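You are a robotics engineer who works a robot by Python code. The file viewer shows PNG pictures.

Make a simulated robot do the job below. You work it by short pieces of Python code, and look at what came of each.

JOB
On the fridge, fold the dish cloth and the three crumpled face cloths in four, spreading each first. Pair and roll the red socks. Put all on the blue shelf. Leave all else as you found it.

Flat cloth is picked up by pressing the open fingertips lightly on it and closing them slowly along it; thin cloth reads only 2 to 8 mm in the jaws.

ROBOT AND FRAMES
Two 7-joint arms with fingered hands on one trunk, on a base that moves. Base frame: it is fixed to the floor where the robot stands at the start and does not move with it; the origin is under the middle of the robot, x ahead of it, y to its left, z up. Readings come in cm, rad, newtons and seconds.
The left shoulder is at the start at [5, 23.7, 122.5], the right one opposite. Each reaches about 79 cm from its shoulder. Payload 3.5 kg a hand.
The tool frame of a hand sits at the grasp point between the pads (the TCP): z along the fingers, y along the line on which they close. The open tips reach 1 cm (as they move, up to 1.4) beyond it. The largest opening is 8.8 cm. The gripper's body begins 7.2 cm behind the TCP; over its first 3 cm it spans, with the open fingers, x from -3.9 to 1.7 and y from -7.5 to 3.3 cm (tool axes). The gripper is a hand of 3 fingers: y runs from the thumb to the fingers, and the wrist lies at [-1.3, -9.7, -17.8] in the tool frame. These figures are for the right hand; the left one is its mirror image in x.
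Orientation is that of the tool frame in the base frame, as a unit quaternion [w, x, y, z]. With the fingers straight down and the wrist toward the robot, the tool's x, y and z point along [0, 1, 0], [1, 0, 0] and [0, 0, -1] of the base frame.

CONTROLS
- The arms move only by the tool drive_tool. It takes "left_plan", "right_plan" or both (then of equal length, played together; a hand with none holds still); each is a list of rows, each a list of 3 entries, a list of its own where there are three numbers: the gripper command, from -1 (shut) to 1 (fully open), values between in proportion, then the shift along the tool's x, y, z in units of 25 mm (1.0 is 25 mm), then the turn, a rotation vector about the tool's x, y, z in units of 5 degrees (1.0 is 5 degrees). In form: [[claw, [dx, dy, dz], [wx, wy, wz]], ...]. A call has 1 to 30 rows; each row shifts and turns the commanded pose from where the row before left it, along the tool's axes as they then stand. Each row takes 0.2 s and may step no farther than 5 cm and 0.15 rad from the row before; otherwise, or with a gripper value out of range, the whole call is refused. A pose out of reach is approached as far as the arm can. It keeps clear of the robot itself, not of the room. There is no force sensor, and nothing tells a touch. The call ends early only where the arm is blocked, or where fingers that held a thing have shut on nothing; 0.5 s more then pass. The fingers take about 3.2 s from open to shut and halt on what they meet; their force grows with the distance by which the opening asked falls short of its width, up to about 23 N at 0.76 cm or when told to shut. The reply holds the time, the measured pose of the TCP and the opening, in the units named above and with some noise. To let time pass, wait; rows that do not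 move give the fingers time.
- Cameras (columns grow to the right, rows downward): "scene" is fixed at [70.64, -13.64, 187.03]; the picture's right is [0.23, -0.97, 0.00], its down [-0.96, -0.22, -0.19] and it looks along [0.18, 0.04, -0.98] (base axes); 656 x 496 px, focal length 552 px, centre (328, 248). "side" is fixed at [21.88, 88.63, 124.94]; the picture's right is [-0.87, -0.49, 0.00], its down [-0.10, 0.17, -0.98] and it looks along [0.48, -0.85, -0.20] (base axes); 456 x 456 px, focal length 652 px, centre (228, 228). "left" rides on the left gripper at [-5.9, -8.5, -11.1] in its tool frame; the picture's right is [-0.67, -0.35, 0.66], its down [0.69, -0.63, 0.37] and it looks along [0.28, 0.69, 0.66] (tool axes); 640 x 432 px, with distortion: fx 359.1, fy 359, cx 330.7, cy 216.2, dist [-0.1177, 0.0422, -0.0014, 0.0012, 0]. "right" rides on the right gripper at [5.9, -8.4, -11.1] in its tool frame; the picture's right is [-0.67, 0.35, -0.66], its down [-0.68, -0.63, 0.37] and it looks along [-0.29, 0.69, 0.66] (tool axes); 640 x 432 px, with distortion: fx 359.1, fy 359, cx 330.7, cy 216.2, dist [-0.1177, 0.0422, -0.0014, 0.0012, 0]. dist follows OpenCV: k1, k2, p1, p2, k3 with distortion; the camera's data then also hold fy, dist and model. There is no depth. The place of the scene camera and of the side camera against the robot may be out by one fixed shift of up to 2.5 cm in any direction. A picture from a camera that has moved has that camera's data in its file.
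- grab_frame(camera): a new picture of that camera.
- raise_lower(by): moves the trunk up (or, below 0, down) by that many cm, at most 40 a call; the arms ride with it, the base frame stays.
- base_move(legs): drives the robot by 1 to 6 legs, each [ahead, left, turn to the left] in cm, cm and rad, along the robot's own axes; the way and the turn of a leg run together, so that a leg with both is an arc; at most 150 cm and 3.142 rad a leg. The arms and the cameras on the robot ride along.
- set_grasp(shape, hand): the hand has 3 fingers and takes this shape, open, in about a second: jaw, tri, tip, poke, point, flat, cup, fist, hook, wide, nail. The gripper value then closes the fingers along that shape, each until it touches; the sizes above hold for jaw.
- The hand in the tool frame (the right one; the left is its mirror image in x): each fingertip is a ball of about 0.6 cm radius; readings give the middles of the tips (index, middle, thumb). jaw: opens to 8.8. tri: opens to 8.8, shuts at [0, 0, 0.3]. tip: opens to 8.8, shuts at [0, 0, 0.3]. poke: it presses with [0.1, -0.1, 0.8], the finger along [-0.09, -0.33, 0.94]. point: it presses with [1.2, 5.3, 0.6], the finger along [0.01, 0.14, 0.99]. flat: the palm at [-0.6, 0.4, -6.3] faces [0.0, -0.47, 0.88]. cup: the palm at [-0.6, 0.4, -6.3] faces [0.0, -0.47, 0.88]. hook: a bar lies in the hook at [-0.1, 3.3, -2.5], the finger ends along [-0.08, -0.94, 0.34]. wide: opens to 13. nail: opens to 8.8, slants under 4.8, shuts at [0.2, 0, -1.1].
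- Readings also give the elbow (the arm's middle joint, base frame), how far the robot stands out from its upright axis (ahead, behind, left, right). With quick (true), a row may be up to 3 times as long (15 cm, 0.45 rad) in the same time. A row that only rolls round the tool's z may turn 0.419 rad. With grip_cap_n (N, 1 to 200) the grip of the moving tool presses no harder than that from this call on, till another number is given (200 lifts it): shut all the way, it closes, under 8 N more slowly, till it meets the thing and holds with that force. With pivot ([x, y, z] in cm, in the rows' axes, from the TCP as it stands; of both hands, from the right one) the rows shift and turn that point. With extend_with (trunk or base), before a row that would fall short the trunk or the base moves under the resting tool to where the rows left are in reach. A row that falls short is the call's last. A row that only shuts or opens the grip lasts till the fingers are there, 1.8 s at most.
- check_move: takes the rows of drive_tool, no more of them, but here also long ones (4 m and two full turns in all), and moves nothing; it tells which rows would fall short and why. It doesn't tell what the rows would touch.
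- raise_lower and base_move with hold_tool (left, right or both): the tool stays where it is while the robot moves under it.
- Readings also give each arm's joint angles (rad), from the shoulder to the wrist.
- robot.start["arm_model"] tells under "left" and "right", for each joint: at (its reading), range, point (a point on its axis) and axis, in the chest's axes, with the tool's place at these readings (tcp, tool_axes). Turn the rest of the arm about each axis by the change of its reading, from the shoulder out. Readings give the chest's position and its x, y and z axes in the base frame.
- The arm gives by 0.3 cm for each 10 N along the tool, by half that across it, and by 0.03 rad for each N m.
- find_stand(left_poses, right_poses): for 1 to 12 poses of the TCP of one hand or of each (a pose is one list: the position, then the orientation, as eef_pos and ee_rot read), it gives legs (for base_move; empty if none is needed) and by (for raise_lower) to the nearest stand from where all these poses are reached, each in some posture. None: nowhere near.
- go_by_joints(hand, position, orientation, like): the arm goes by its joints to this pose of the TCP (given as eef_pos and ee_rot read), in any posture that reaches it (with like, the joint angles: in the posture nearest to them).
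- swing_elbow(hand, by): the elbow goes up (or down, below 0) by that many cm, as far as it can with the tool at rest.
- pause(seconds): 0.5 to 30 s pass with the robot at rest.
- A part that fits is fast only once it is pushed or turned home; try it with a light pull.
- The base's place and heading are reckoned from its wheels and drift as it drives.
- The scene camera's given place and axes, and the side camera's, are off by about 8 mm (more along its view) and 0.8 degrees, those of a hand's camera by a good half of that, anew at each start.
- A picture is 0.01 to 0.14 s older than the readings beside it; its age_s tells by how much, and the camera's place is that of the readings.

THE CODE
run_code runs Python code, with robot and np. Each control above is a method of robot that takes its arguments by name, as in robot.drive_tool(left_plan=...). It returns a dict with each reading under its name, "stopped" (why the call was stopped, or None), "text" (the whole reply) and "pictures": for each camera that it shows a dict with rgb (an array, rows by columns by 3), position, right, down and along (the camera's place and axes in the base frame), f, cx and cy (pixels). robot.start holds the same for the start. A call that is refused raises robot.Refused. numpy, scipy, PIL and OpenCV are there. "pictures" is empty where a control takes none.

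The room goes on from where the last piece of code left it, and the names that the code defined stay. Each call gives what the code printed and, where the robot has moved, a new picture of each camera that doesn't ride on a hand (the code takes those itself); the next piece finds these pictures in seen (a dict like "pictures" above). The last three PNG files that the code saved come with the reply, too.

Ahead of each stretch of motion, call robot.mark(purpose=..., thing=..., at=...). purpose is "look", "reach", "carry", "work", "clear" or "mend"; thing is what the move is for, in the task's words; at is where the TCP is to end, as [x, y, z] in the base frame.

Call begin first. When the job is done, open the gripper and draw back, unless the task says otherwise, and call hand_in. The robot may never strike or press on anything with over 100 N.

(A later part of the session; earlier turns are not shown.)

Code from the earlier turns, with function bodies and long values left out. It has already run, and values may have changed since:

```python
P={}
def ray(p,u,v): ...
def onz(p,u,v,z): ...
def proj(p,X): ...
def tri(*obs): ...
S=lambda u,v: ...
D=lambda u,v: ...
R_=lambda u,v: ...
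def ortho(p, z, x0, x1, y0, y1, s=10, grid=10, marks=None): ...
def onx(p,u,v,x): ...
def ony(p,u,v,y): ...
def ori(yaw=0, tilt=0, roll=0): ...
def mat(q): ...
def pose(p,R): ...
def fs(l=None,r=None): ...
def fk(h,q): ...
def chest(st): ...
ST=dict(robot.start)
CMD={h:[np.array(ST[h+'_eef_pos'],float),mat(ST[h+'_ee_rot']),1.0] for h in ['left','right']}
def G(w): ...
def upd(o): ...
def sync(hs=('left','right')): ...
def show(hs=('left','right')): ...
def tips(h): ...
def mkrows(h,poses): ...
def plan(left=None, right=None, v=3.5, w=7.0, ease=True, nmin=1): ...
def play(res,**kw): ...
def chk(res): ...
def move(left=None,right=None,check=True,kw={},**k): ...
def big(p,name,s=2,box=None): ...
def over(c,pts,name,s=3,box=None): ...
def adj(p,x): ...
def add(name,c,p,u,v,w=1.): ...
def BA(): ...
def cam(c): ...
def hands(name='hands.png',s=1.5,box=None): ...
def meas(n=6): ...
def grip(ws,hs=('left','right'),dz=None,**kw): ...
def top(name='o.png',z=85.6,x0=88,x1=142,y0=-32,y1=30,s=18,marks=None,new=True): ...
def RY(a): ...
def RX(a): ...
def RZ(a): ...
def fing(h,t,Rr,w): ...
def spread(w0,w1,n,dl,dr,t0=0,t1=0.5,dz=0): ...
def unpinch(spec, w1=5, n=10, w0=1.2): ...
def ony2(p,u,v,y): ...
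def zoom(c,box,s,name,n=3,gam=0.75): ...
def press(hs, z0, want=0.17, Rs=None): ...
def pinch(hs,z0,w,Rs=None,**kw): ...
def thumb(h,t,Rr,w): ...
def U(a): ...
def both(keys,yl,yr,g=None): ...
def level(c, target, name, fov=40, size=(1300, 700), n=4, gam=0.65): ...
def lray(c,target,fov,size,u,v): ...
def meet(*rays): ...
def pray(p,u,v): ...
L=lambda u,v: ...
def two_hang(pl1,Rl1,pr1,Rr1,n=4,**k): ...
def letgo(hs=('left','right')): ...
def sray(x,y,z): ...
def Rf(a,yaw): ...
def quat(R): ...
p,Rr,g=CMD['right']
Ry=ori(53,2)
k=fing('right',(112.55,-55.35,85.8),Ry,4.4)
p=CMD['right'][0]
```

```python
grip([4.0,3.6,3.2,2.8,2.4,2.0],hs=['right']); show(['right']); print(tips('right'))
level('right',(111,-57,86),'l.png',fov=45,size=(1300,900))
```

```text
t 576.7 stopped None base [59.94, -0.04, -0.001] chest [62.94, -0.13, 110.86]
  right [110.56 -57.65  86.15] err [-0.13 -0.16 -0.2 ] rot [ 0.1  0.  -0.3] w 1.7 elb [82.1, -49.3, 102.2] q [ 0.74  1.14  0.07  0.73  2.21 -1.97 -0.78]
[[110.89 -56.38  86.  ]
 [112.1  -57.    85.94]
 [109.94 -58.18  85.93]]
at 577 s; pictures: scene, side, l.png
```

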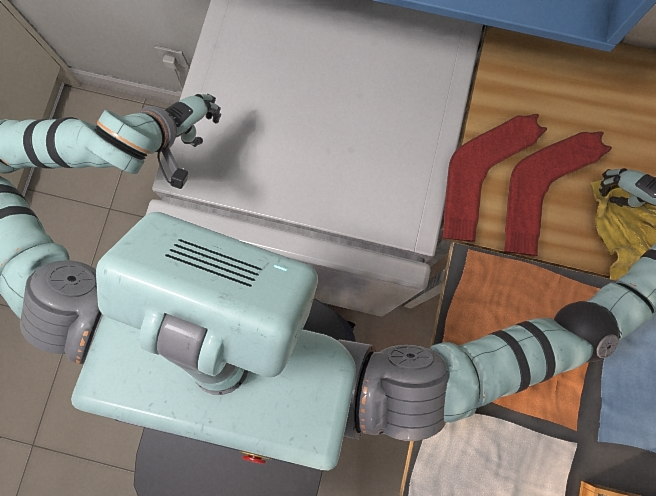

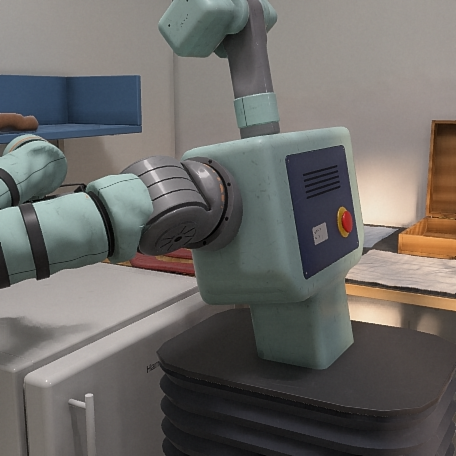

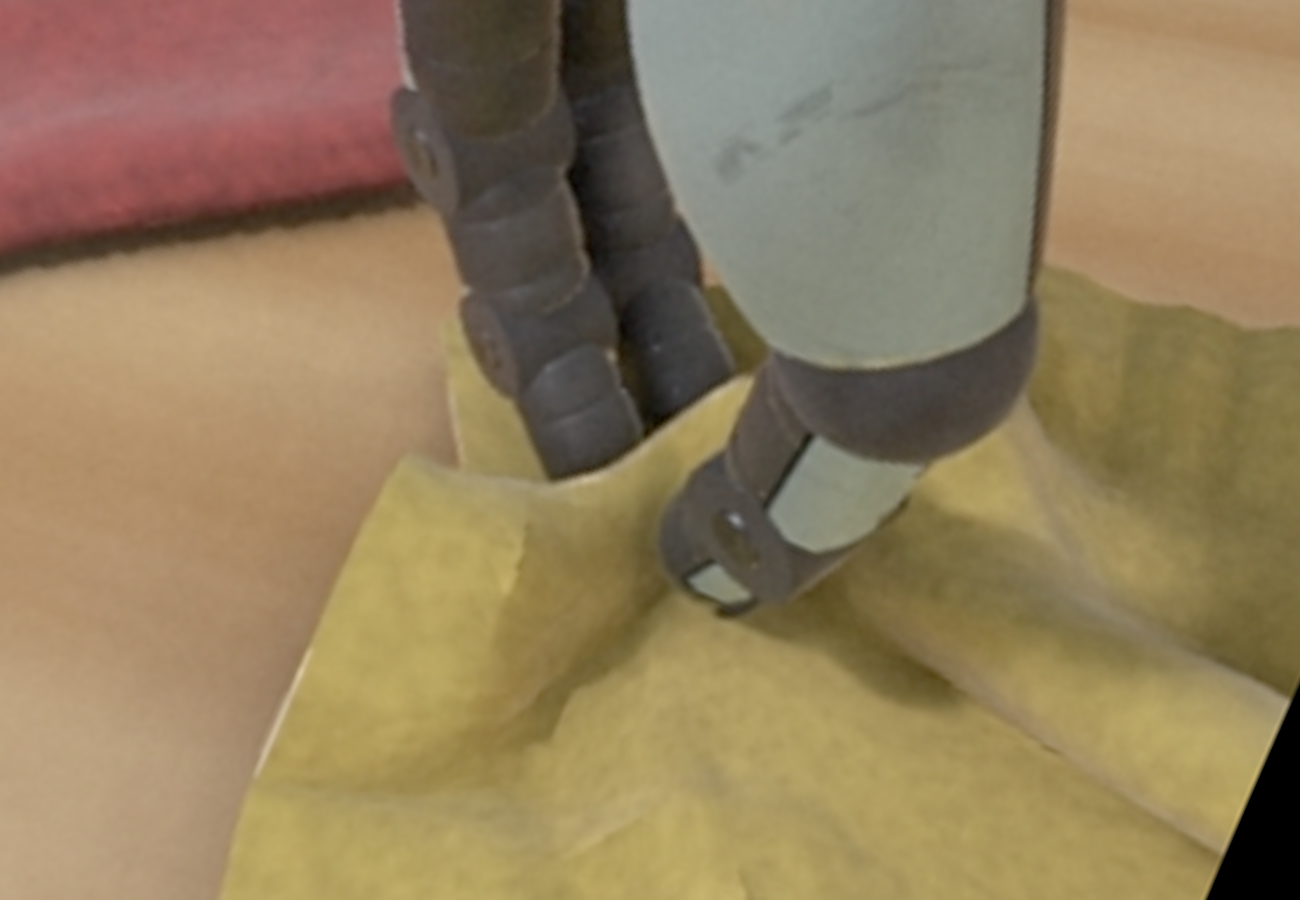

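```python
grip([1.6,1.25,0,0],hs=['right']); print(ST['right_width'],ST['right_fingertips'])
robot.mark(purpose='carry',thing='yellow face cloth',at=[105,-8,118.5])
p,Rr,g=CMD['right']
move(right=[(p+np.array([-0.5,-0.5,4]),Rr)],v=1.0,check=False)
show(['right']); print(ST['right_fingertips'])
level('right',(110,-58,88),'l.png',fov=55,size=(1300,900))
```

```text
0.84 [[0.33, 0.93, 0.2], [-1.04, 0.76, 0.14], [-0.06, -0.45, -0.02]]
t 579.7 stopped None base [59.94, -0.04, -0.001] chest [62.98, -0.17, 110.86]
  right [110.1  -58.18  90.01] err [-0.09 -0.19 -0.34] rot [ 0.1  0.  -0.3] w 0.52 elb [81.7, -50.1, 103.9] q [ 0.76  1.2   0.07  0.76  2.28 -2.05 -0.69]
[[0.81, 0.77, 0.39], [-0.87, 0.77, 0.24], [0.15, -0.45, 0.06]]
at 580 s; pictures: scene, side, l.png
```

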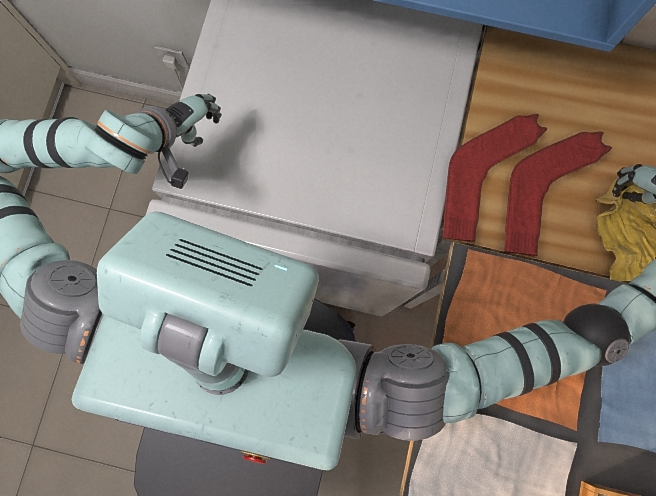

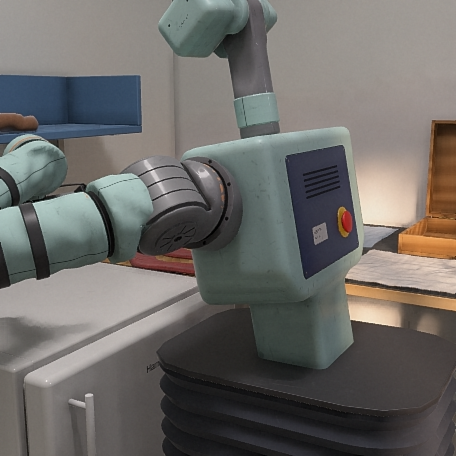

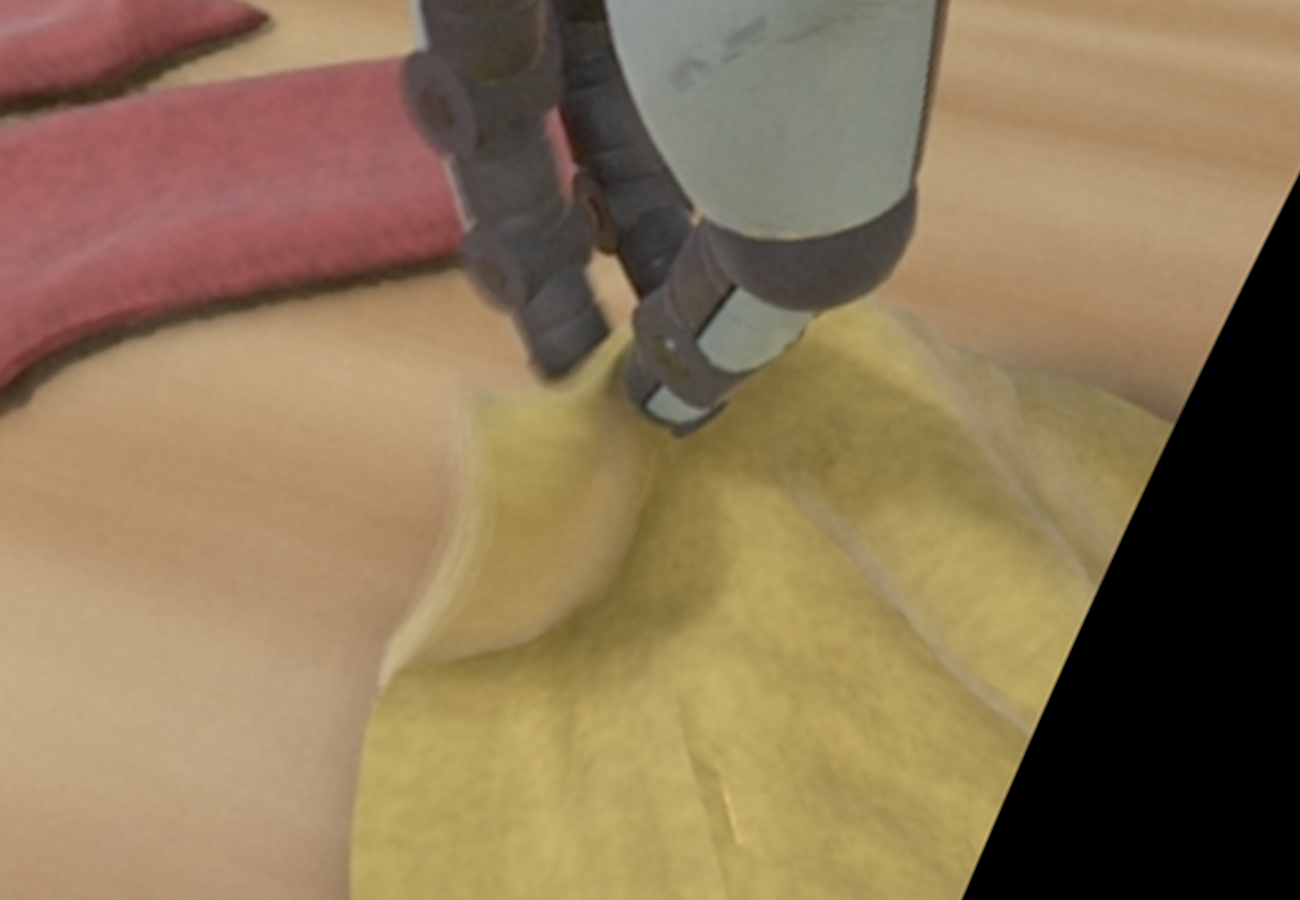

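```python
move(right=[((108,-58,98),ori(35,5))],v=2.2)
o=robot.raise_lower(by=12); upd(o); print(o['stopped']); sync(); show()
CMD['left'][0]=CMD['left'][0]+np.array([-0.1,0,0.25]); CMD['right'][0]=CMD['right'][0]+np.array([0.15,0.2,0.3])
Rl=RZ(30)@RX(-68)@ori(0)
move(right=[((108,-55,120),ori(20,12)),((108,-40,121.5),ori(10,18)),((105,-8,119),ori(0,20))],
     left=[((101,17,108),RZ(5)@RX(-10)@ori(-10,5)),((101,16,105),RZ(15)@RX(-30)@ori(0)),((100.5,12,101),Rl,G(3.2))],v=2.8,w=6)
show()
level('left',(105,-8,102),'l.png',fov=90,size=(1100,1100))
zoom('side',(0,120,230,340),4,'s.png',n=3)
```

```text
None
t 583.7 stopped None base [59.93, -0.04, -0.001] chest [59.0, -0.18, 123.25]
  left [102.35  15.95 109.84] err [0. 0. 0.] rot [0. 0. 0.] w 3.2 elb [82.1, 48.4, 123.2] q [ 1.08  1.27 -0.83  2.38  1.43 -1.49  1.49]
  right [107.95 -58.16 109.52] err [0. 0. 0.] rot [0. 0. 0.] w 0.38 elb [75.4, -51.6, 118.8] q [ 0.61  1.29  0.04  0.96  2.24 -1.8  -0.41]
t 589.5 stopped None base [59.94, -0.04, -0.001] chest [58.96, -0.02, 123.3]
  left [100.63  11.92 100.91] err [ 0.13 -0.08 -0.09] rot [-0.  -0.3 -0.3] w 3.2 elb [67.7, 45.4, 102.3] q [ 0.13  0.85 -0.64  2.4   0.06 -0.99  2.54]
  right [105.09  -8.22 118.76] err [ 0.09 -0.22 -0.24] rot [-0. -0.  0.] w 0.38 elb [91.4, -37.7, 127.1] q [ 1.49  0.88 -0.98  2.29  1.58 -2.25  2.33]
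at 590 s; pictures: scene, side, l.png, s.png
```

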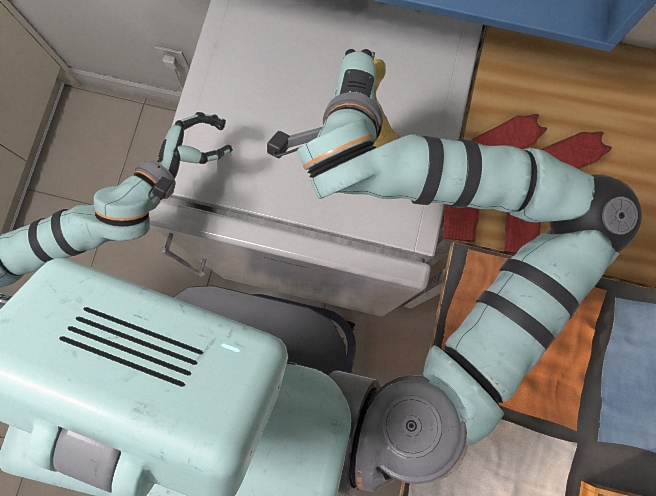

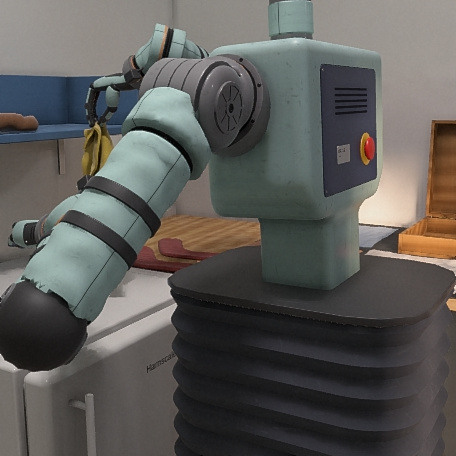

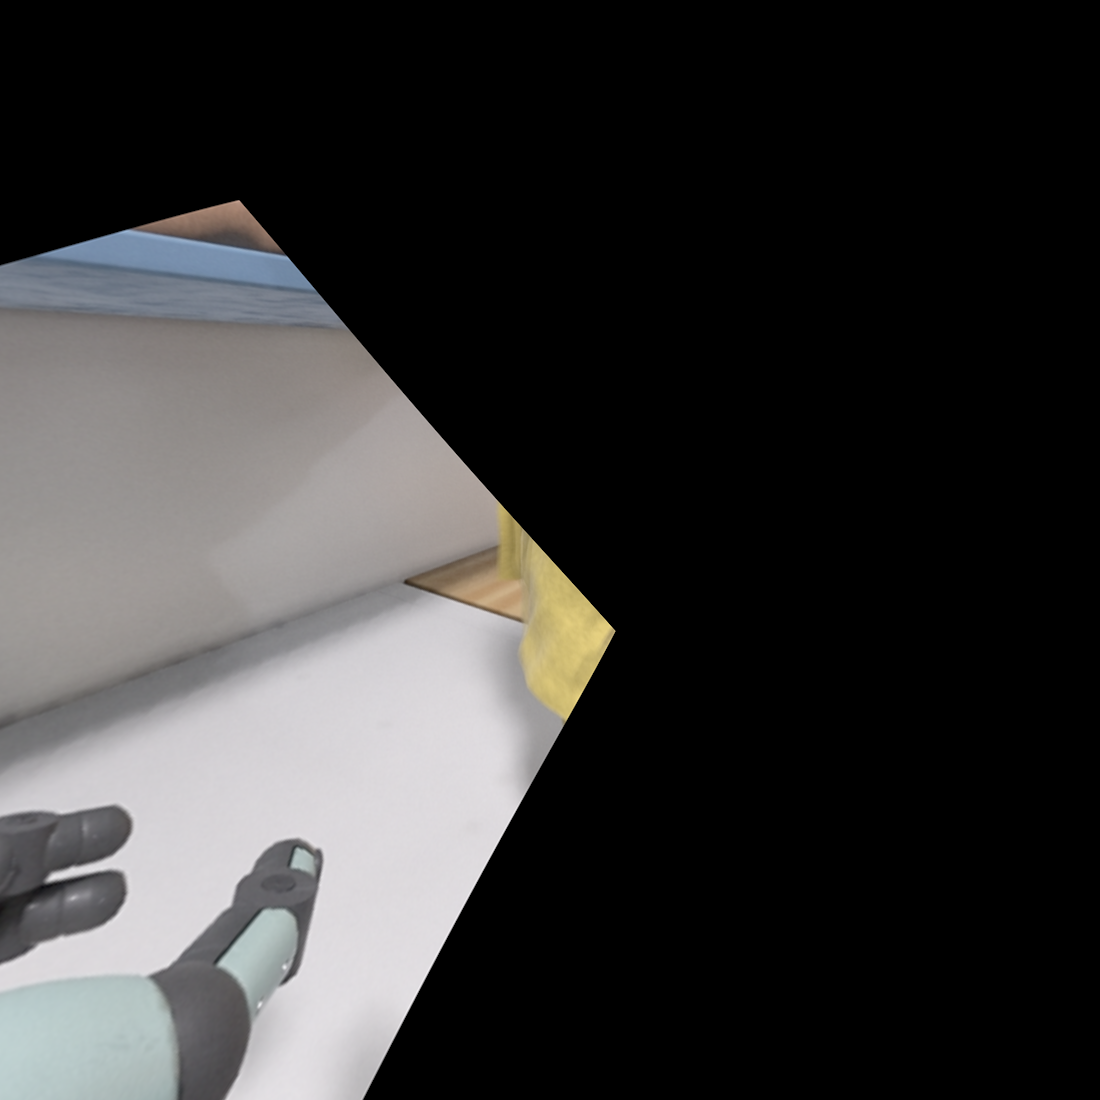

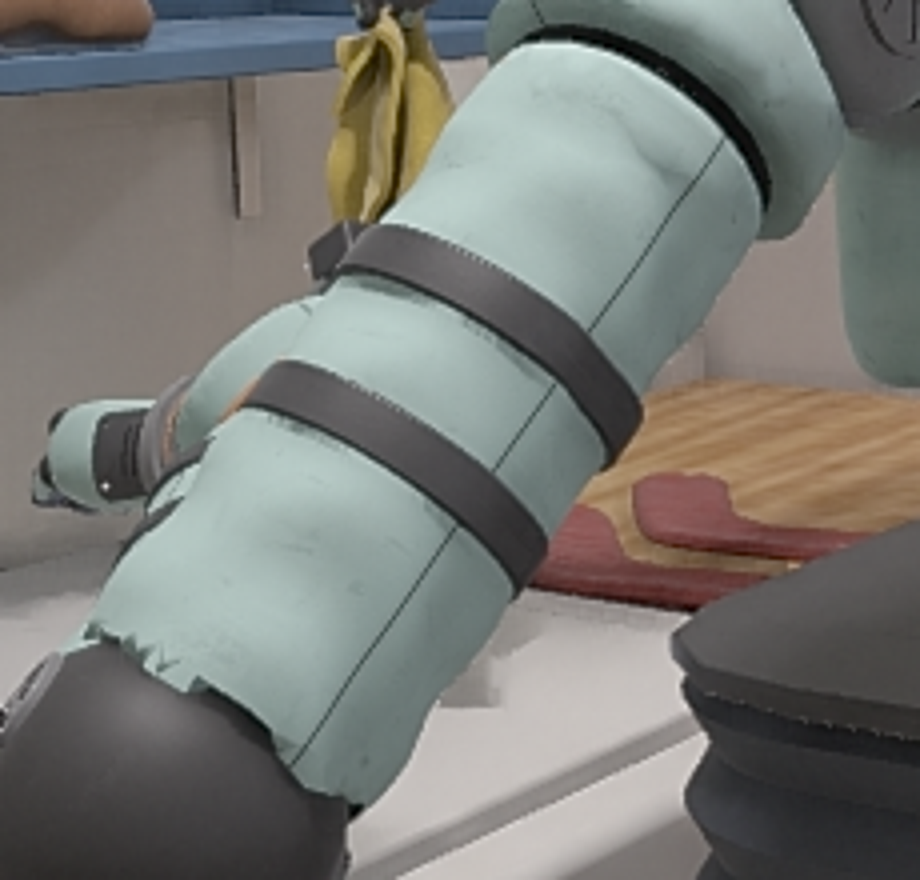

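```python
robot.mark(purpose='reach',thing='yellow face cloth, second corner',at=[101,4,101])
move(left=[((101,5,101),RZ(10)@RX(-68)@ori(0))],v=2.5,w=6)
show(['left']); print(cam('left')['position'])
level('left',(105,-8,101),'l.png',fov=80,size=(1100,1100))
zoom('side',(20,110,190,310),5,'s.png',n=3)
big(cam('right'),'r.png',2)
```

```text
t 591.7 stopped None base [59.94, -0.04, -0.001] chest [59.02, -0.01, 123.27]
  left [101.13   4.92 100.86] err [ 0.13 -0.08 -0.14] rot [-0.3 -0.2  0.1] w 3.2 elb [74.9, 45.3, 105.1] q [ 0.42  0.9  -0.83  2.26  0.22 -0.7   2.38]
[ 91.3   11.57 110.65]
at 593 s; pictures: scene, side, l.png, s.png, r.png
```

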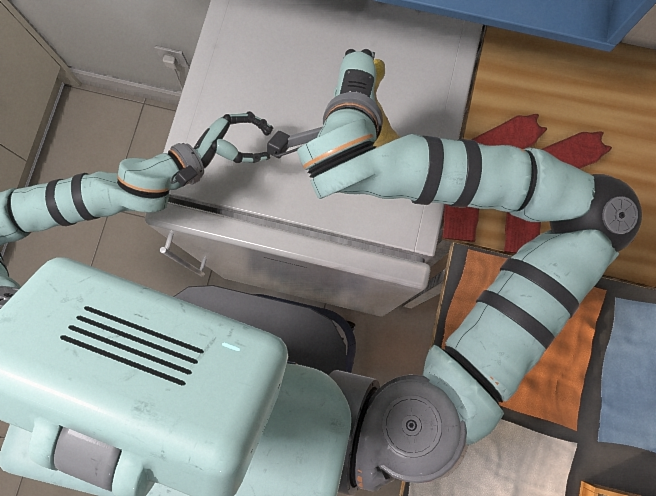

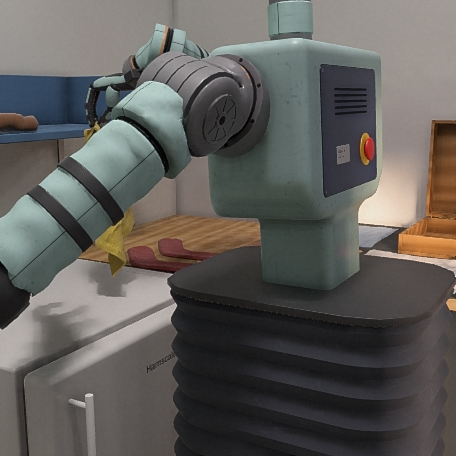

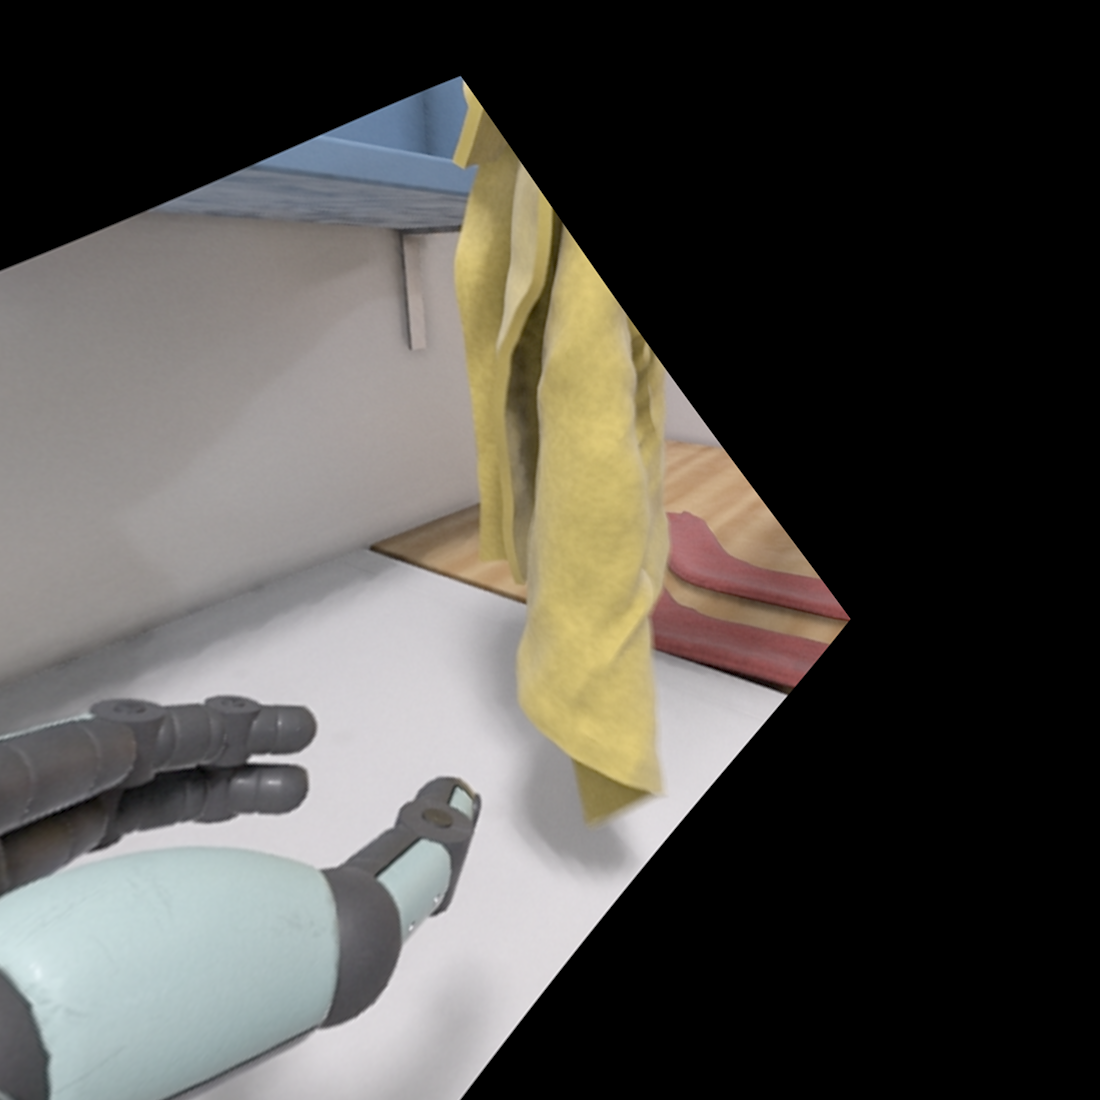

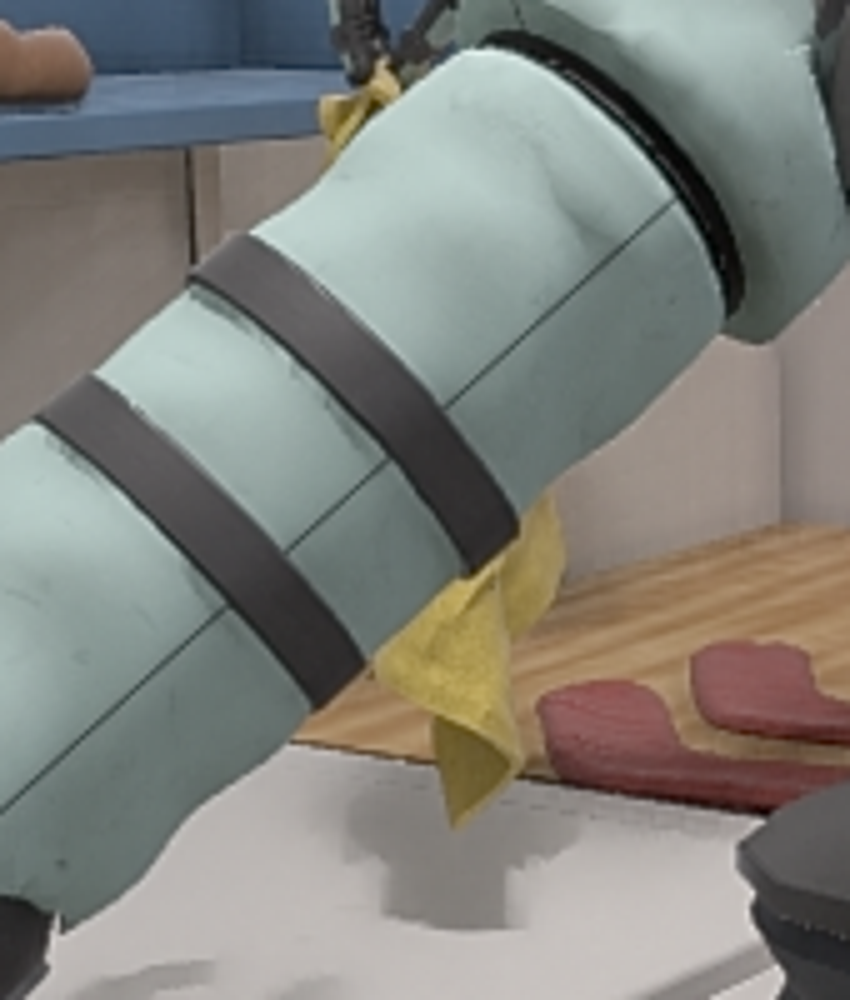

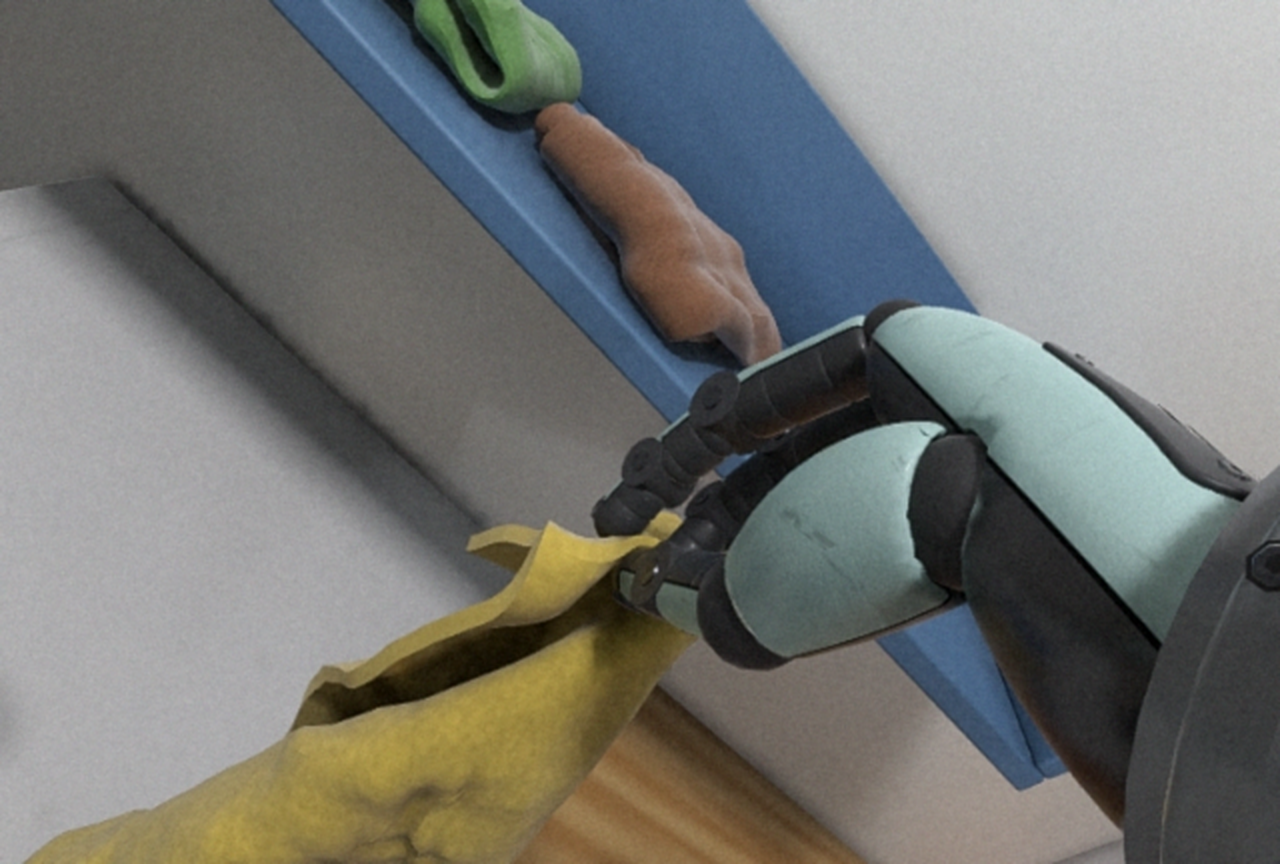

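```python
level('left',(106,-8,99),'l.png',fov=35,size=(1000,1100),n=8)
cA=P['left']['position'].copy()
level('right',(106,-7,100),'r.png',fov=40,size=(1000,1000),n=8); cB=P['right']['position'].copy()
zoom('scene',(290,30,440,170),7,'s.png',n=6)
print(cA,cB)
```

```text
[ 91.34  11.6  110.7 ] [ 92.92  -2.08 126.37]
at 596 s; pictures: l.png, r.png, s.png
```

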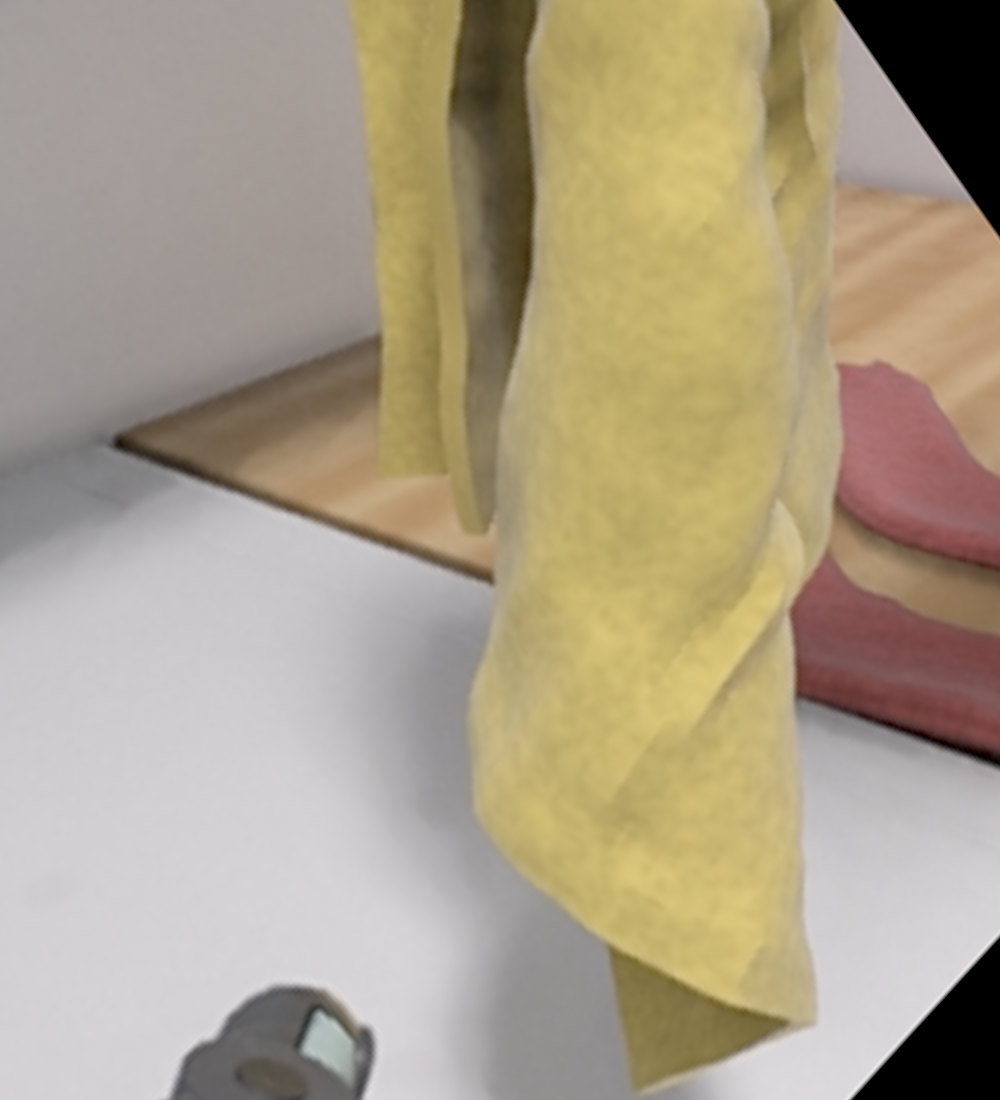

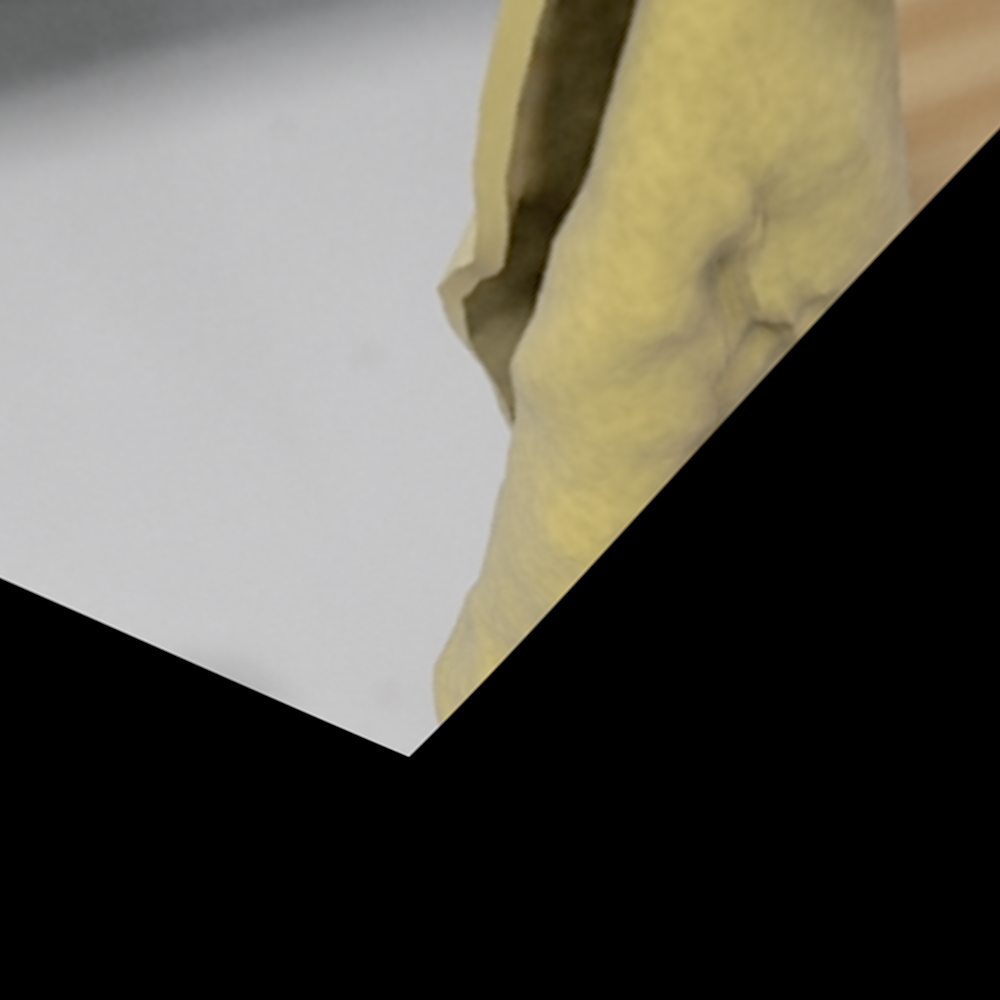

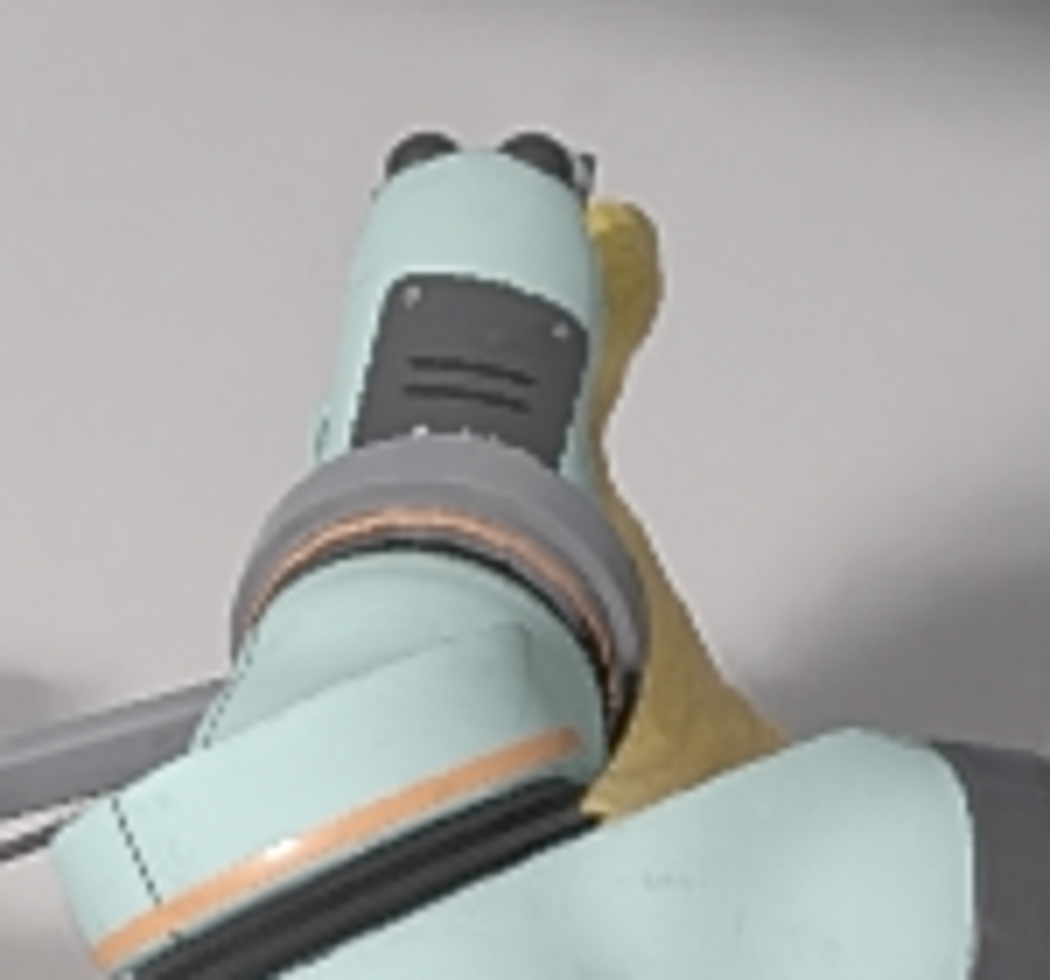

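```python
def lproj(c,target,fov,size,X):
    c=np.array(c,float); a=np.array(target,float)-c; a/=np.linalg.norm(a)
    r=np.cross(a,[0,0,1]); r/=np.linalg.norm(r); d=np.cross(a,r); f=size[0]/2/np.tan(np.radians(fov/2))
    w=np.array(X)-c; return np.array([size[0]/2+f*(w@r)/(w@a),size[1]/2+f*(w@d)/(w@a)])
for nm,(u,v) in {'corner':(475,533),'mid':(452,330),'upper':(437,120),'other':(380,476),'pleatL':(472,720),'pleat2':(503,420)}.items():
    c,d=lray(cA,(106,-8,99),35,(1000,1100),u,v)
    print(nm,[((c+d*t).round(1).tolist(),lproj(cB,(106,-7,100),40,(1000,1000),c+d*t).round(0).tolist()) for t in (22,24,26,28,30)])
zoom('side',(70,190,150,290),10,'s.png',n=6)
```

```text
corner [([103.6, -4.2, 101.4], [409.0, 613.0]), ([104.7, -5.6, 100.6], [459.0, 561.0]), ([105.8, -7.0, 99.7], [505.0, 513.0]), ([106.9, -8.5, 98.9], [546.0, 470.0]), ([108.0, -9.9, 98.1], [584.0, 431.0])]
mid [([104.4, -4.8, 104.0], [417.0, 506.0]), ([105.6, -6.3, 103.4], [472.0, 445.0]), ([106.8, -7.8, 102.8], [521.0, 391.0]), ([108.0, -9.3, 102.2], [566.0, 341.0]), ([109.2, -10.7, 101.6], [608.0, 295.0])]
upper [([105.0, -5.2, 106.7], [422.0, 396.0]), ([106.2, -6.7, 106.4], [482.0, 326.0]), ([107.4, -8.3, 106.0], [537.0, 261.0]), ([108.7, -9.8, 105.7], [587.0, 202.0]), ([109.9, -11.3, 105.3], [633.0, 148.0])]
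other [([104.8, -3.6, 102.2], [359.0, 554.0]), ([106.0, -5.0, 101.4], [408.0, 499.0]), ([107.2, -6.4, 100.6], [452.0, 449.0]), ([108.4, -7.7, 99.8], [492.0, 404.0]), ([109.7, -9.1, 99.1], [529.0, 363.0])]
pleatL [([102.9, -3.2, 99.2], [380.0, 701.0]), ([103.9, -4.5, 98.1], [427.0, 654.0]), ([105.0, -5.8, 97.1], [469.0, 612.0]), ([106.0, -7.2, 96.0], [507.0, 574.0]), ([107.1, -8.5, 95.0], [542.0, 540.0])]
pleat2 [([103.6, -4.9, 102.9], [440.0, 568.0]), ([104.7, -6.4, 102.2], [493.0, 511.0]), ([105.9, -7.9, 101.4], [542.0, 460.0]), ([107.0, -9.4, 100.7], [586.0, 414.0]), ([108.1, -10.9, 100.0], [627.0, 371.0])]
at 596 s; pictures: s.png
```

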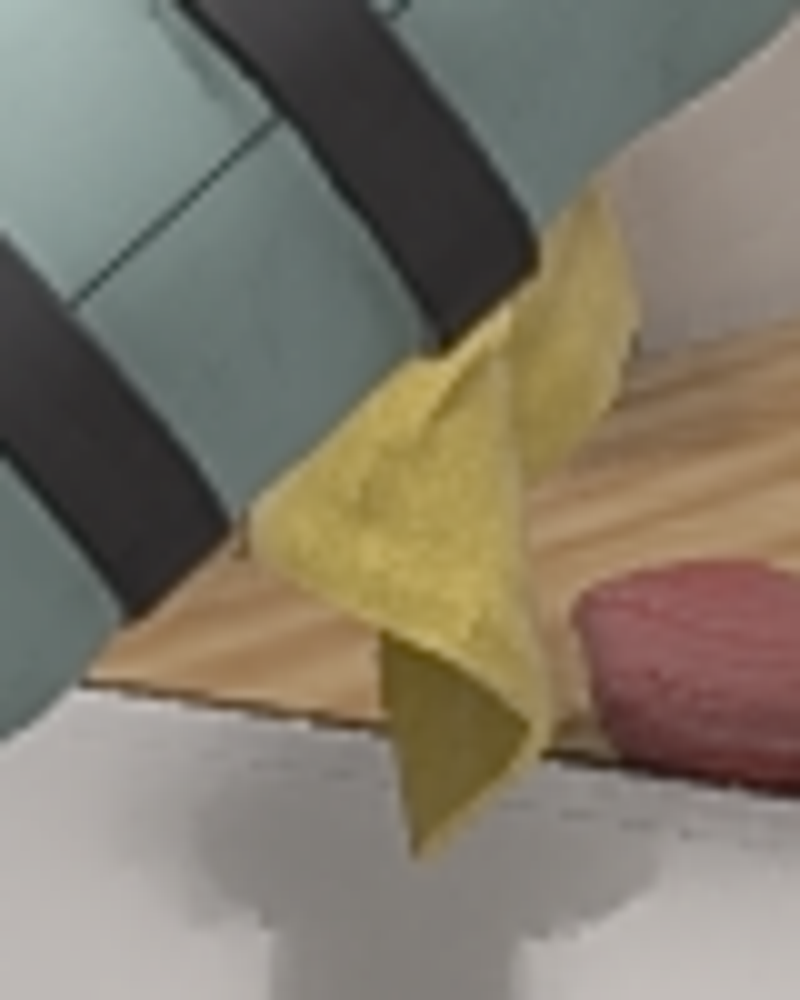

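```python
robot.mark(purpose='work',thing='yellow face cloth, spreading',at=[105,-9,119])
move(right=[((105,-9,119),RZ(10)@RX(35)@ori(0,12))],v=2.5,w=6)
show(['right'])
o=robot.pause(seconds=1.0); upd(o)
level('left',(106,-8,102),'l.png',fov=50,size=(1000,1200),n=6); cA=P['left']['position'].copy()
level('right',(106,-7,104),'r.png',fov=60,size=(1000,1000),n=4); cB=P['right']['position'].copy()
zoom('scene',(290,30,440,170),7,'s.png',n=4)
```

```text
t 598.4 stopped None base [59.94, -0.04, -0.001] chest [58.99, -0.05, 123.26]
  right [105.06  -9.17 118.72] err [ 0.06 -0.17 -0.28] rot [-0.2 -0.  -0.3] w 0.38 elb [85.1, -44.8, 117.1] q [ 0.96  1.   -0.47  2.27  1.45 -1.5   1.83]
at 599 s; pictures: scene, side, l.png, r.png, s.png
```

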